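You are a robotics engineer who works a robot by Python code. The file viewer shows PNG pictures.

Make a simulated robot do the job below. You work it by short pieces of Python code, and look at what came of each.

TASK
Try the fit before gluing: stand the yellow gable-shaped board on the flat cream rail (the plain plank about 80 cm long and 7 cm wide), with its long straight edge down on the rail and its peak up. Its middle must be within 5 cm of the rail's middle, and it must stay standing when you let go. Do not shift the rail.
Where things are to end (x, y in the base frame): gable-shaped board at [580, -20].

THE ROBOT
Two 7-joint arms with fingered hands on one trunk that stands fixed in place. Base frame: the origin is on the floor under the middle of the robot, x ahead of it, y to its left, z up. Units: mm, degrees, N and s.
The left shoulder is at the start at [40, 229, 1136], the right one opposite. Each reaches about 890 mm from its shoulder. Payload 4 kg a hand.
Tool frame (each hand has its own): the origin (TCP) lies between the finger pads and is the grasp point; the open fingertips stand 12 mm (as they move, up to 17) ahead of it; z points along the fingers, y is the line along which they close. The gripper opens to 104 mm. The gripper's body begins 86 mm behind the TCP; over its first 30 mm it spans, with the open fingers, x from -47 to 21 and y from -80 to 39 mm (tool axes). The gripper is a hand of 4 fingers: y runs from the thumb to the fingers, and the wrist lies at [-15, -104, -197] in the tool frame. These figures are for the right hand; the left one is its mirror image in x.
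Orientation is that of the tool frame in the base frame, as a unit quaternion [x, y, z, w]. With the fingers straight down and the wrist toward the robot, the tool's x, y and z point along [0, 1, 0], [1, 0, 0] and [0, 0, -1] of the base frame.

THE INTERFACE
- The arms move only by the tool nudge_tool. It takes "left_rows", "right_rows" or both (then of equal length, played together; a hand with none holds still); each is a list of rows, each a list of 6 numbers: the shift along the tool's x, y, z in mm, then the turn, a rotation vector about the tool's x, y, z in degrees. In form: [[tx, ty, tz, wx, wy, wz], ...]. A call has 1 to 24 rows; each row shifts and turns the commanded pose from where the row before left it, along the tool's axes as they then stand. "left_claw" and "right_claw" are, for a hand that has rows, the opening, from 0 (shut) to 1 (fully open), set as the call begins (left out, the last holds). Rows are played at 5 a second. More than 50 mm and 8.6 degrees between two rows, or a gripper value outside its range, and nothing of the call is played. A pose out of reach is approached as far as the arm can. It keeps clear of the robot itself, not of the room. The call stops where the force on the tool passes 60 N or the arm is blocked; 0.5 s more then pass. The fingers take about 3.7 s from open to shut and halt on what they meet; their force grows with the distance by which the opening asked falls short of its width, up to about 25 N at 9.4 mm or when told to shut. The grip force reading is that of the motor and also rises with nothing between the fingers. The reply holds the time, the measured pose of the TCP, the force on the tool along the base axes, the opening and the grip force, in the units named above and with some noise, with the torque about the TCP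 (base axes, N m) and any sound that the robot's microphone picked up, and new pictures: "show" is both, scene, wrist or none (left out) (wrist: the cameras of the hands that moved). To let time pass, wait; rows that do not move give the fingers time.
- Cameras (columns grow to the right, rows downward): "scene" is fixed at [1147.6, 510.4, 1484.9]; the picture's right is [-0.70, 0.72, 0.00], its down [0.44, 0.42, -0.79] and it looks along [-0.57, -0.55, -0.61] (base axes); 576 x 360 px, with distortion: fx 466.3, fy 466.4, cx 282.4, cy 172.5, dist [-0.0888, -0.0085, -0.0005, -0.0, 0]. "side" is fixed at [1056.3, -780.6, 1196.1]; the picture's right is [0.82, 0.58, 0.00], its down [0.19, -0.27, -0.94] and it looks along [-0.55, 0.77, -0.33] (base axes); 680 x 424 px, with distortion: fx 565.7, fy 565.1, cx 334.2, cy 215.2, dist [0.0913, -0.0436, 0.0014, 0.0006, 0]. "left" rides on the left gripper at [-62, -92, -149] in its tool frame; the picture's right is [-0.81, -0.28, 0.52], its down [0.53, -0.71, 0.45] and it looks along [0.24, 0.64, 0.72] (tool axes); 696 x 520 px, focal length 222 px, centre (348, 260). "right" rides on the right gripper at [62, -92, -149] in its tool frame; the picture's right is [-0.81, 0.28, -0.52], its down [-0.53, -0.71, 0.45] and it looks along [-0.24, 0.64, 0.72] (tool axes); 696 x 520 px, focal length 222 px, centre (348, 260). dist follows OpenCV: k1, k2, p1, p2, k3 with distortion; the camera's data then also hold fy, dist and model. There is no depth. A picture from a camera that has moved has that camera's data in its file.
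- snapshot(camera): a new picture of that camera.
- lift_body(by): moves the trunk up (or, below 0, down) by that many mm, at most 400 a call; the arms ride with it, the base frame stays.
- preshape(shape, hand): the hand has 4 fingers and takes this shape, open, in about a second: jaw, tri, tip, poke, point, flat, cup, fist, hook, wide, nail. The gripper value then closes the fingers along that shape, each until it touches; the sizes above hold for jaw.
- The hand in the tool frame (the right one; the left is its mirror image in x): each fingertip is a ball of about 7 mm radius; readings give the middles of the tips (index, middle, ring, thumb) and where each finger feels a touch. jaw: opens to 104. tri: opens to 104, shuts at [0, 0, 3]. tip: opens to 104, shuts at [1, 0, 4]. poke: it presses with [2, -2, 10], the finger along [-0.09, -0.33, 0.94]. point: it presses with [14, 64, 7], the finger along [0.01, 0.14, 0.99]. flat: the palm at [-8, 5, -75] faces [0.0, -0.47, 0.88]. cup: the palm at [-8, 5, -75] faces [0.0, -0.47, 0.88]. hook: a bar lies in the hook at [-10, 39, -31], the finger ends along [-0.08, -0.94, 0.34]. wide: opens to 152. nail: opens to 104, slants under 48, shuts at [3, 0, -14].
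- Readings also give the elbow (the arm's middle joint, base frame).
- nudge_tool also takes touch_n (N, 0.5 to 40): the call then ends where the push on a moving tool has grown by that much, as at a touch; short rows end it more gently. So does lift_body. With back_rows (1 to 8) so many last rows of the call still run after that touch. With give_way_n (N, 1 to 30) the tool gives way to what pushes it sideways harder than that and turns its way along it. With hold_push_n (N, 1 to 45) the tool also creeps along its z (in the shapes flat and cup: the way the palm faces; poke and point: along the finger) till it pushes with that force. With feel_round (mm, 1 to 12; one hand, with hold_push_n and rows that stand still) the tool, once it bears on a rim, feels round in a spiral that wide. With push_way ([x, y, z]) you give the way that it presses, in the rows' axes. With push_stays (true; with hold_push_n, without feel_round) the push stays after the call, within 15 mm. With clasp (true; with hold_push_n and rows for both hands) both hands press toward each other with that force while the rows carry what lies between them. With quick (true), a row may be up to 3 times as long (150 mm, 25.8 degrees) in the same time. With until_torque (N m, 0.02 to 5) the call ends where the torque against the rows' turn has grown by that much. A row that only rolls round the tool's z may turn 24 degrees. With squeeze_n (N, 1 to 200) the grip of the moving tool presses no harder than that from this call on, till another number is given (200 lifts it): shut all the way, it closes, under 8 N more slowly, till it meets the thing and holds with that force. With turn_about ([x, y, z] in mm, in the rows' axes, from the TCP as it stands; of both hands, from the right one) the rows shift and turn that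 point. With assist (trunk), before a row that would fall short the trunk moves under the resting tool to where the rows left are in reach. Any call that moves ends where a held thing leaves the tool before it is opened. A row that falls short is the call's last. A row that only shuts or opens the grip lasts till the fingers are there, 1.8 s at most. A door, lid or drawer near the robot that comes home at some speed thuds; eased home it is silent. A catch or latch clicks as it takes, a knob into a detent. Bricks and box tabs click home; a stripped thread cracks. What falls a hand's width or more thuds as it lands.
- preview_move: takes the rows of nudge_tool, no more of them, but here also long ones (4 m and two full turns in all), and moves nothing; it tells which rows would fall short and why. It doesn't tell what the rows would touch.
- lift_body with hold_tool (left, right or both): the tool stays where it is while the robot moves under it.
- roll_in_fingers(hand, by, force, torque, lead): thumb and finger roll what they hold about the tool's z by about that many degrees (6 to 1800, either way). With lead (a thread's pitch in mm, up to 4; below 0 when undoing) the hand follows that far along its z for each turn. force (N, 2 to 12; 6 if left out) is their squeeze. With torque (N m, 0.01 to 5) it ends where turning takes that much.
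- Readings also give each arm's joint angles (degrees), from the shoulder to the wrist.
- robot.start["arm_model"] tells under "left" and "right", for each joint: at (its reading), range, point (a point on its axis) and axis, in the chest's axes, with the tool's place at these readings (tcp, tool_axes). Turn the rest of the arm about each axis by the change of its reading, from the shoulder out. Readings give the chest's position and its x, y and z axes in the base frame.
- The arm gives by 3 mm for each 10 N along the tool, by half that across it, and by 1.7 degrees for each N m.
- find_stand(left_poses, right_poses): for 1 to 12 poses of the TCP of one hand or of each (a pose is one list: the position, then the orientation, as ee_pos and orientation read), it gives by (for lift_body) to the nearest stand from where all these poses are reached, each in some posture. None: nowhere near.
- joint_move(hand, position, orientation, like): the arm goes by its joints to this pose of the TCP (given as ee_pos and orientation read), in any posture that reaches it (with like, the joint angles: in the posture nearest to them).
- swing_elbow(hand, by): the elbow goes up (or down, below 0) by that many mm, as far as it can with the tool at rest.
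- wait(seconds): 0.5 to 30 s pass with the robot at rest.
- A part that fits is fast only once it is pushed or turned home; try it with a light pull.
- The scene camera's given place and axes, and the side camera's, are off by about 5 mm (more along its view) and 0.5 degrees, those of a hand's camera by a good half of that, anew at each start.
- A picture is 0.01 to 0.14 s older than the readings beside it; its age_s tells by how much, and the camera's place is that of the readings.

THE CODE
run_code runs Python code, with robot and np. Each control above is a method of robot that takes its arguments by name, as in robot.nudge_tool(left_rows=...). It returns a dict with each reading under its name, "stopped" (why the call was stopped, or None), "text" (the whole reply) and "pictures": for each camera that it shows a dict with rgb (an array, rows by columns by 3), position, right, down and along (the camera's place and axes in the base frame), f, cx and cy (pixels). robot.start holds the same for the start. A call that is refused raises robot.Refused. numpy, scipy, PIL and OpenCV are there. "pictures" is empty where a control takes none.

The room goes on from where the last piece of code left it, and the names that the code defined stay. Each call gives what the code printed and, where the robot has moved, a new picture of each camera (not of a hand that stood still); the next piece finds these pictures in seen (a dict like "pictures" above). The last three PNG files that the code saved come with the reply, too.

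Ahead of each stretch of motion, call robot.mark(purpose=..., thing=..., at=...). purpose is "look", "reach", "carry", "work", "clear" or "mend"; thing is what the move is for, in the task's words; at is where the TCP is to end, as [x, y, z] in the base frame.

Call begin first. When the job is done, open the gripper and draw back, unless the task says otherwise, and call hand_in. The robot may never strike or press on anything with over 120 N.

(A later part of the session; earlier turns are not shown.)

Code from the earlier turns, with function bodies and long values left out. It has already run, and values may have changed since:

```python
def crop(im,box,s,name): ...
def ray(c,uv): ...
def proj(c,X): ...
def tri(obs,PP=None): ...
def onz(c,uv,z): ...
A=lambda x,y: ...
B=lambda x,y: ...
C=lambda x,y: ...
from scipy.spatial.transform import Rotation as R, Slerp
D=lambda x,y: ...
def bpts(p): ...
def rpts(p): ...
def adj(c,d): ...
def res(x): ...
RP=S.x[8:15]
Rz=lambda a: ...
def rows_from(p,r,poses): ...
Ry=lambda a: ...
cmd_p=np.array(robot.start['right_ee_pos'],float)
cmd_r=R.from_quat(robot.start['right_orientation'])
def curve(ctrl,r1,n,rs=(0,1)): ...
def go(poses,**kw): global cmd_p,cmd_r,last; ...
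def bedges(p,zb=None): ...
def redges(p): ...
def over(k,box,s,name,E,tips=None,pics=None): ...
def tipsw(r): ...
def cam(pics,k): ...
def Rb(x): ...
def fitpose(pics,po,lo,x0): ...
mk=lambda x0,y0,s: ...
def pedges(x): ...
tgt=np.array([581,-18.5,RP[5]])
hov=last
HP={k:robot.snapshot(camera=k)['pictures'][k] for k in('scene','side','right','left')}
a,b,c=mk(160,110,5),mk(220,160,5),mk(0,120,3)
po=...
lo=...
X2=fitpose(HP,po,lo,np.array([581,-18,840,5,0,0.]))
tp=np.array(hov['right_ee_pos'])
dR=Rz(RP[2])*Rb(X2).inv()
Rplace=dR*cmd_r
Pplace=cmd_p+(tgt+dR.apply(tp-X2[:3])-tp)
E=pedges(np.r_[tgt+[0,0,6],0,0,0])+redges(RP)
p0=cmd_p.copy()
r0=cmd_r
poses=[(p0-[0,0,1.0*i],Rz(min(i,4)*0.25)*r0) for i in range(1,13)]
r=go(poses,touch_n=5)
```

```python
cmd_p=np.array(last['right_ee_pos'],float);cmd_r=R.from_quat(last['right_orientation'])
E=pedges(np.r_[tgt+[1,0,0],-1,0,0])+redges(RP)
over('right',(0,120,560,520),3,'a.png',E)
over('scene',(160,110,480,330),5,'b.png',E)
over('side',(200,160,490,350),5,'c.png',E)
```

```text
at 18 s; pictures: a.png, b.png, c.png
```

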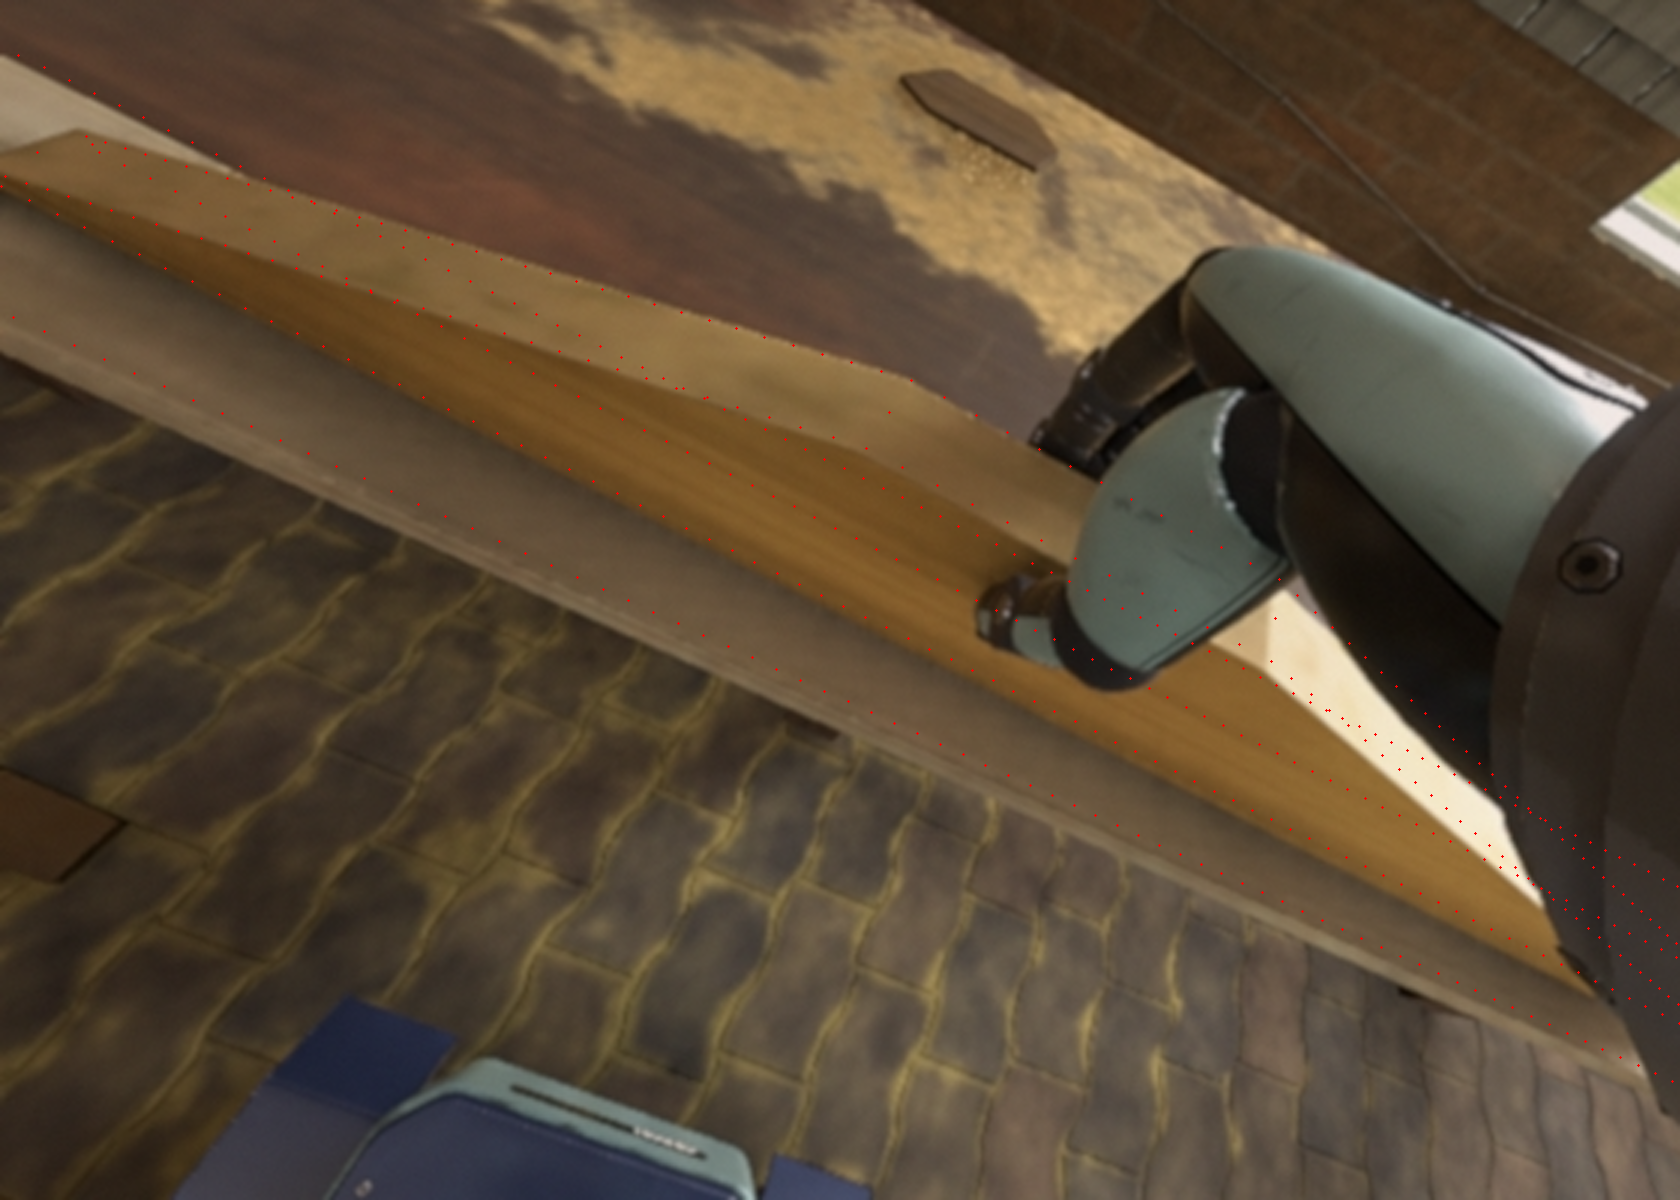

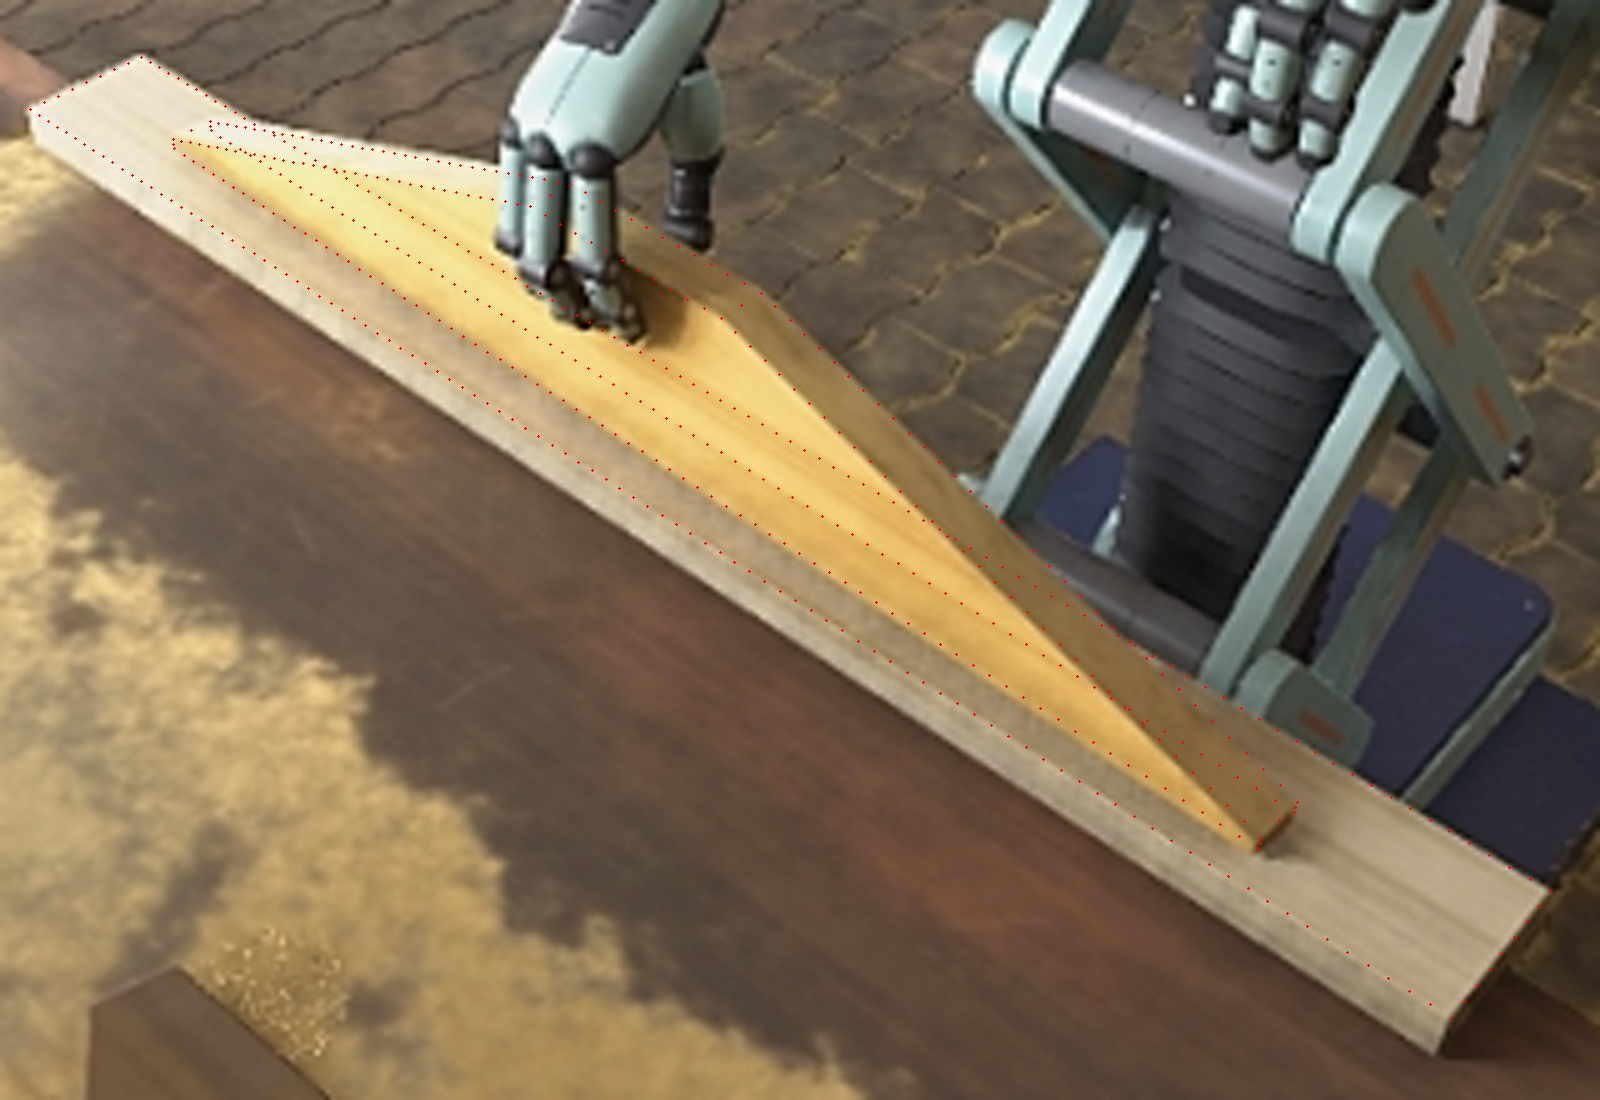

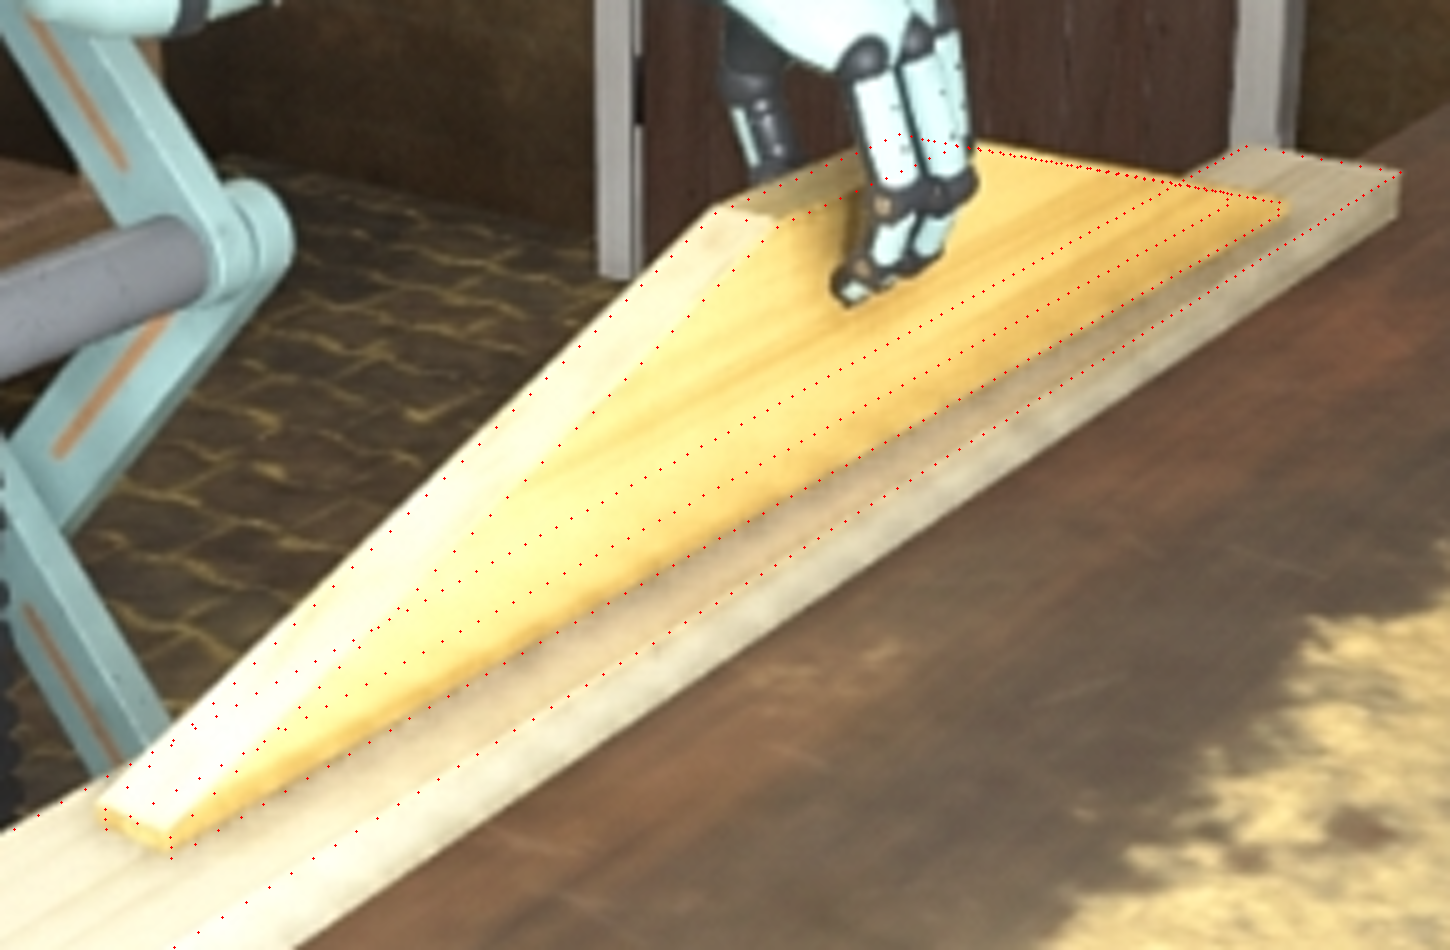

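```python
end=np.array([530,-110,1030.])
poses=curve([cmd_p+[0,0,70],cmd_p+[0,-10,120],end],cmd_r,10)
pv=robot.preview_move(right_rows=rows_from(cmd_p,cmd_r,poses))['text'];print(pv,np.array([q for q,_ in poses]))
robot.mark(purpose='clear',thing='yellow gable-shaped board',at=end.tolist())
r=go([(cmd_p,cmd_r)],right_claw=0.65)
if not r['stopped'] and r['right_gripper_width']>55 and 'every row is in reach' in pv:
    r=go(poses,right_claw=1.0)
```

```text
every row is in reach
right fingertips at the last pose, as now bent (base frame): [[545.0, -105.0, 1026.0], [546.0, -121.0, 1024.0], [545.0, -138.0, 1024.0], [510.0, -111.0, 1027.0]] [[ 583.4   -16.12  902.63]
 [ 583.34  -16.5   917.97]
 [ 582.86  -18.14  939.19]
 [ 581.07  -22.6   962.55]
 [ 576.72  -31.59  984.7 ]
 [ 568.87  -46.08 1003.11]
 [ 557.67  -65.33 1016.46]
 [ 544.99  -86.15 1024.71]
 [ 534.36 -103.12 1028.81]
 [ 530.   -110.   1030.  ]]
time: 19.9
left_ee_pos: [475.6, 209.2, 1064.3]
left_orientation: [0.707, 0.708, 0.0, -0.002]
left_force: [0.5, -0.1, 1.4]
left_mean force: [-0.15, 0.06, 0.11]
left_torque: [0.0, -0.03, -0.01]
left_gripper_width: 103.6
left_grip_force: 0.1
left_shape: jaw
left_fingertips: [[-5.8, 57.5, 3.0], [11.6, 58.9, 4.3], [27.8, 60.0, 0.3], [0.2, -59.6, 2.0]]
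left_joint angles: [80.2, 52.7, -51.7, 129.0, 67.2, -104.5, 63.8]
left_elbow: [270.1, 487.5, 1114.4]
right_ee_pos: [583.5, -16.3, 896.8]
right_orientation: [0.697, 0.712, 0.059, -0.057]
right_force: [0.7, -0.7, 0.3]
right_mean force: [0.22, -0.1, -0.31]
right_torque: [-0.03, 0.02, -0.03]
right_gripper_width: 67.0
right_grip_force: 0.1
right_shape: jaw
right_fingertips: [[6.1, 39.4, 3.2], [-10.6, 40.2, 3.9], [-26.8, 40.3, -0.1], [-0.5, -41.3, 2.9]]
right_joint angles: [62.8, 23.1, -62.6, 103.6, 36.2, -86.8, 67.4]
right_elbow: [338.2, -340.9, 999.4]
right joints allow a turn about the tool's z of: [130.0, -150.0]
trunk travel left (down, up): [-341.0, 166.0]
chest position: [14.7, 1.1, 1134.3]
chest axes: [[0.9999, 0.0, -0.0136], [0.0, 1.0, 0.0], [0.0136, 0.0, 0.9999]]
time: 22.3
left_ee_pos: [475.7, 209.3, 1064.3]
left_orientation: [0.707, 0.708, 0.0, -0.002]
left_force: [-0.6, -0.1, -0.6]
left_torque: [0.02, -0.01, -0.02]
left_gripper_width: 103.6
left_grip_force: 0.1
left_shape: jaw
left_fingertips: [[-5.8, 57.5, 3.0], [11.6, 58.9, 4.3], [27.8, 60.0, 0.3], [0.2, -59.6, 2.0]]
left_joint angles: [80.1, 52.8, -51.8, 129.1, 67.1, -104.4, 63.9]
left_elbow: [267.9, 488.6, 1115.9]
right_ee_pos: [529.5, -109.7, 1030.4]
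right_orientation: [0.697, 0.712, 0.059, -0.058]
right_force: [-0.7, -0.8, -0.3]
right_torque: [0.01, 0.01, 0.01]
right_gripper_width: 95.4
right_grip_force: 0.0
right_shape: jaw
right_fingertips: [[5.2, 59.3, 2.9], [-12.2, 58.9, 4.1], [-27.3, 59.2, 0.3], [-0.1, -60.3, 0.7]]
right_joint angles: [70.0, 35.6, -48.7, 119.4, 53.9, -101.3, 65.5]
right_elbow: [322.9, -410.8, 1053.0]
right joints allow a turn about the tool's z of: [140.0, -210.0]
trunk travel left (down, up): [-341.0, 166.0]
chest position: [15.2, 0.5, 1137.5]
chest axes: [[0.9999, 0.0, -0.0137], [0.0, 1.0, 0.0], [0.0137, 0.0, 0.9999]]
at 22 s; pictures: scene, right, side
```

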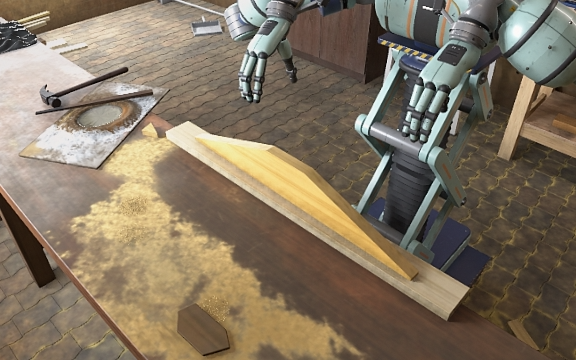

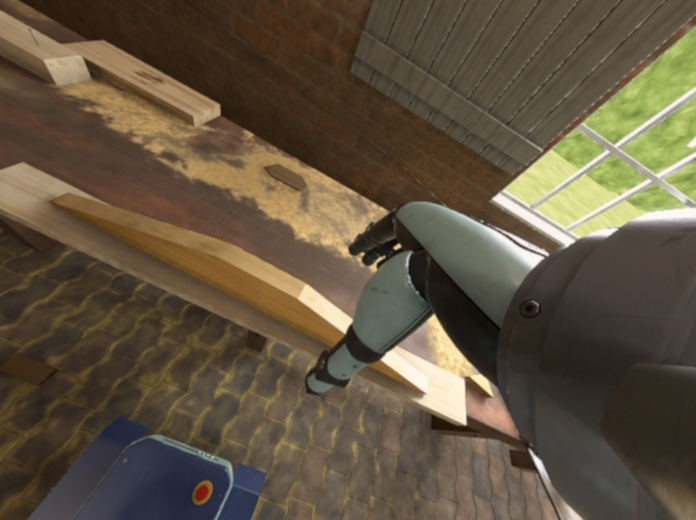

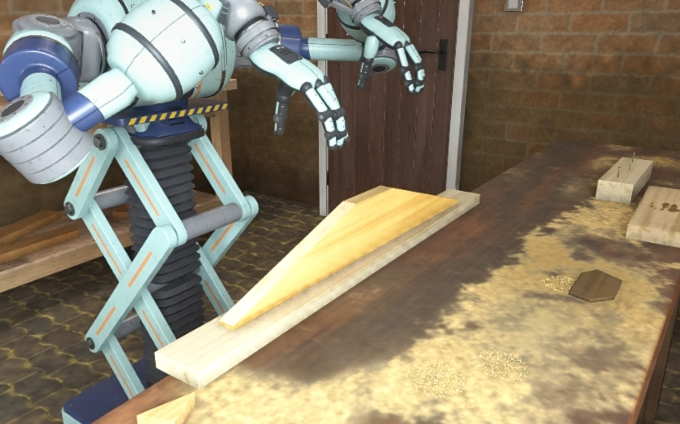

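```python
F={k:robot.snapshot(camera=k)['pictures'][k] for k in('scene','side','right')}
E=pedges(np.r_[tgt+[1,0,0],-1.2,0,0])+redges(RP)
over('right',(0,140,520,450),3,'a.png',E,pics=F)
over('scene',(130,110,480,330),4,'b.png',E,pics=F)
over('side',(130,160,500,424),4,'c.png',E,pics=F)
```

```text
at 25 s; pictures: a.png, b.png, c.png
```

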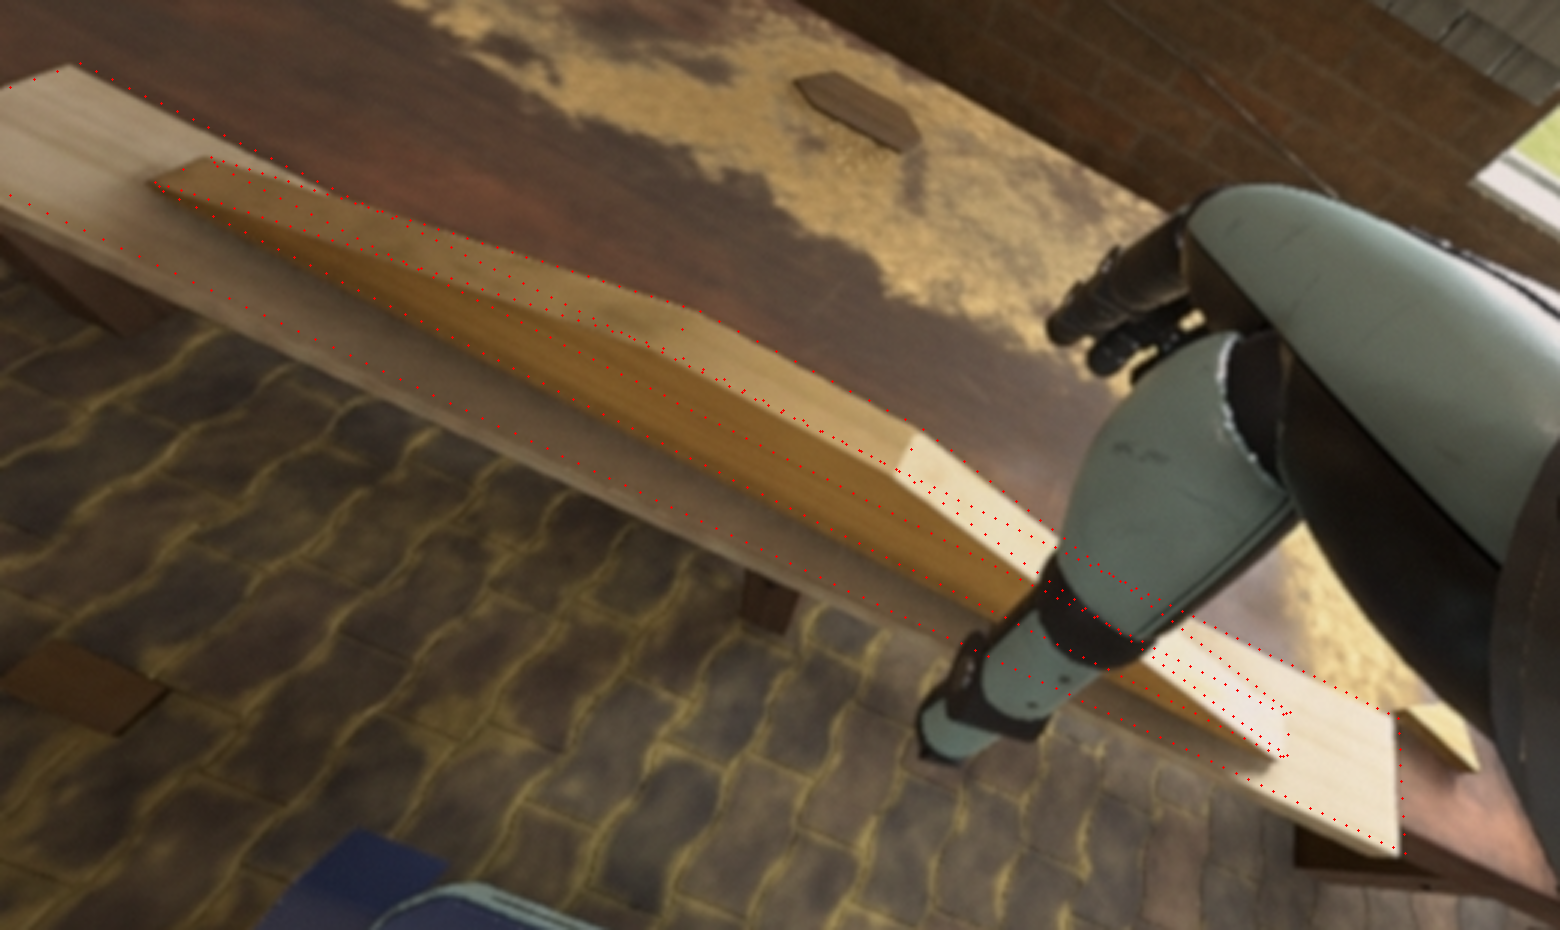

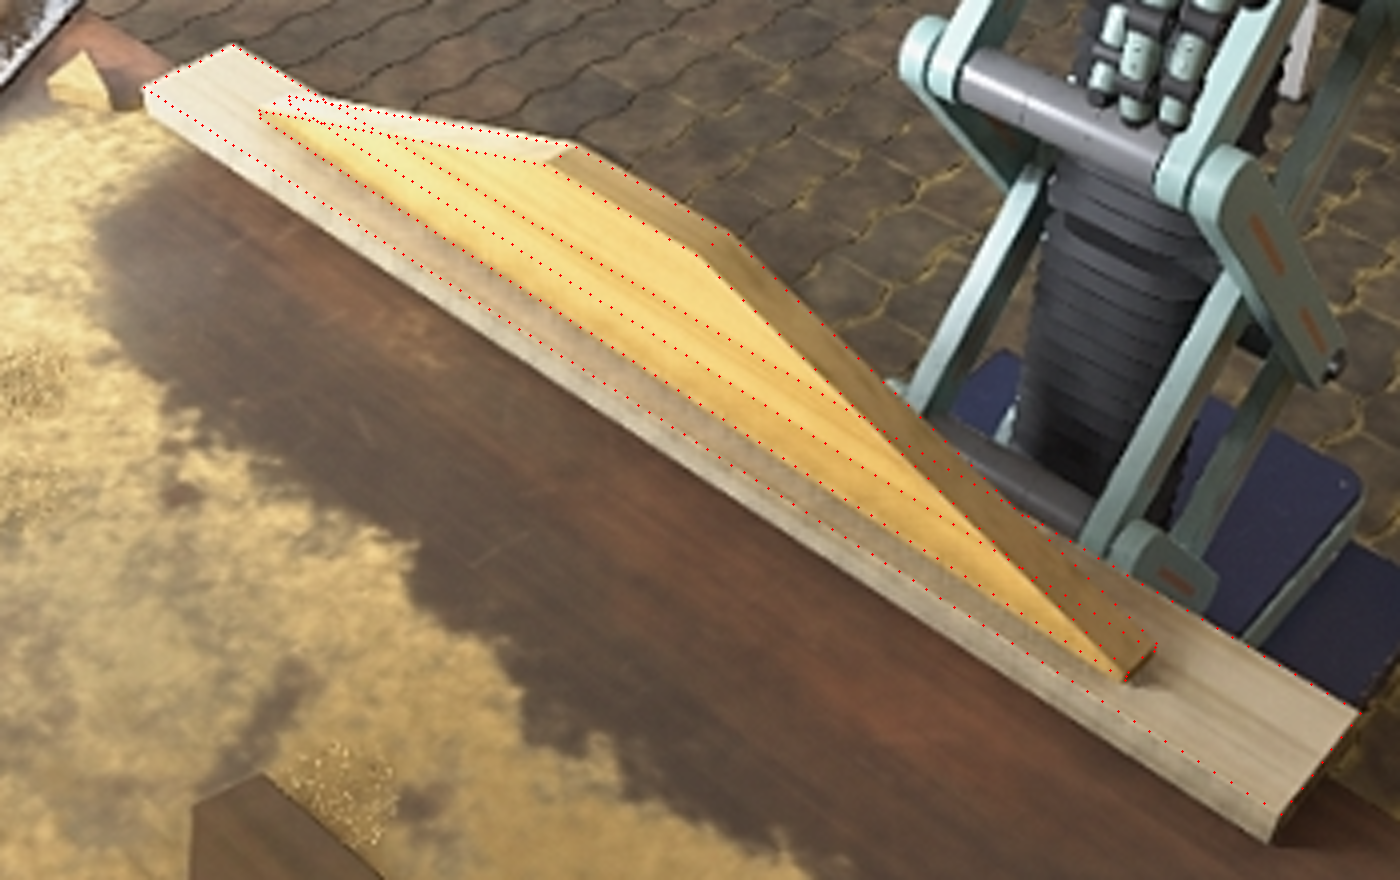

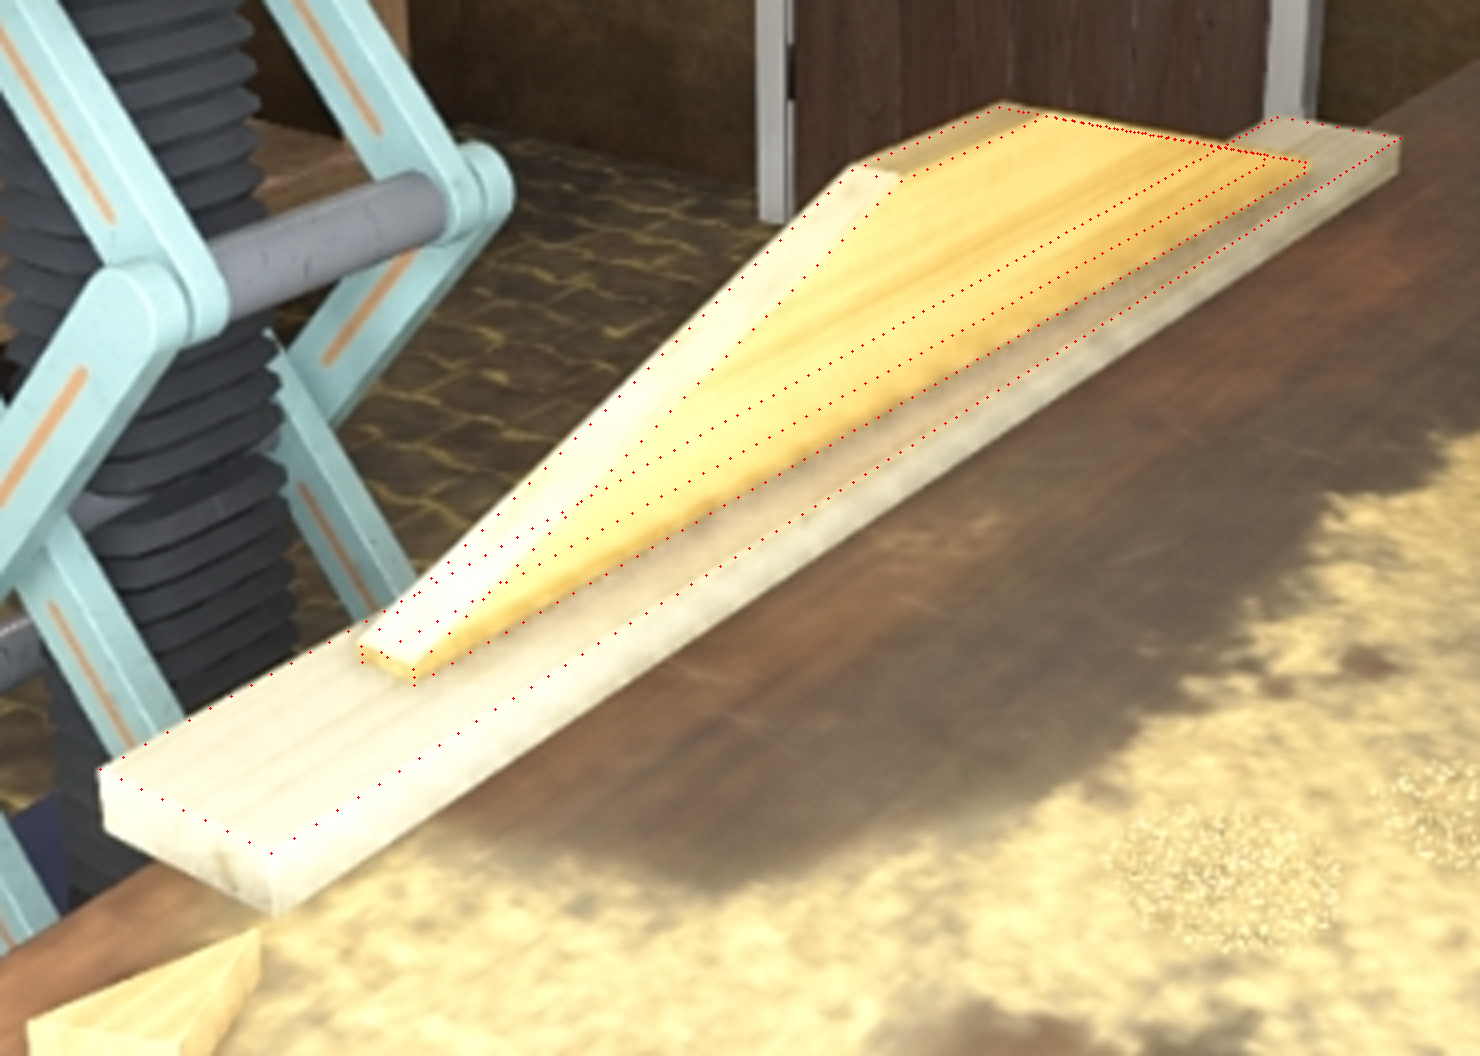

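Request:
hand_in()

```text
Handed in.
```

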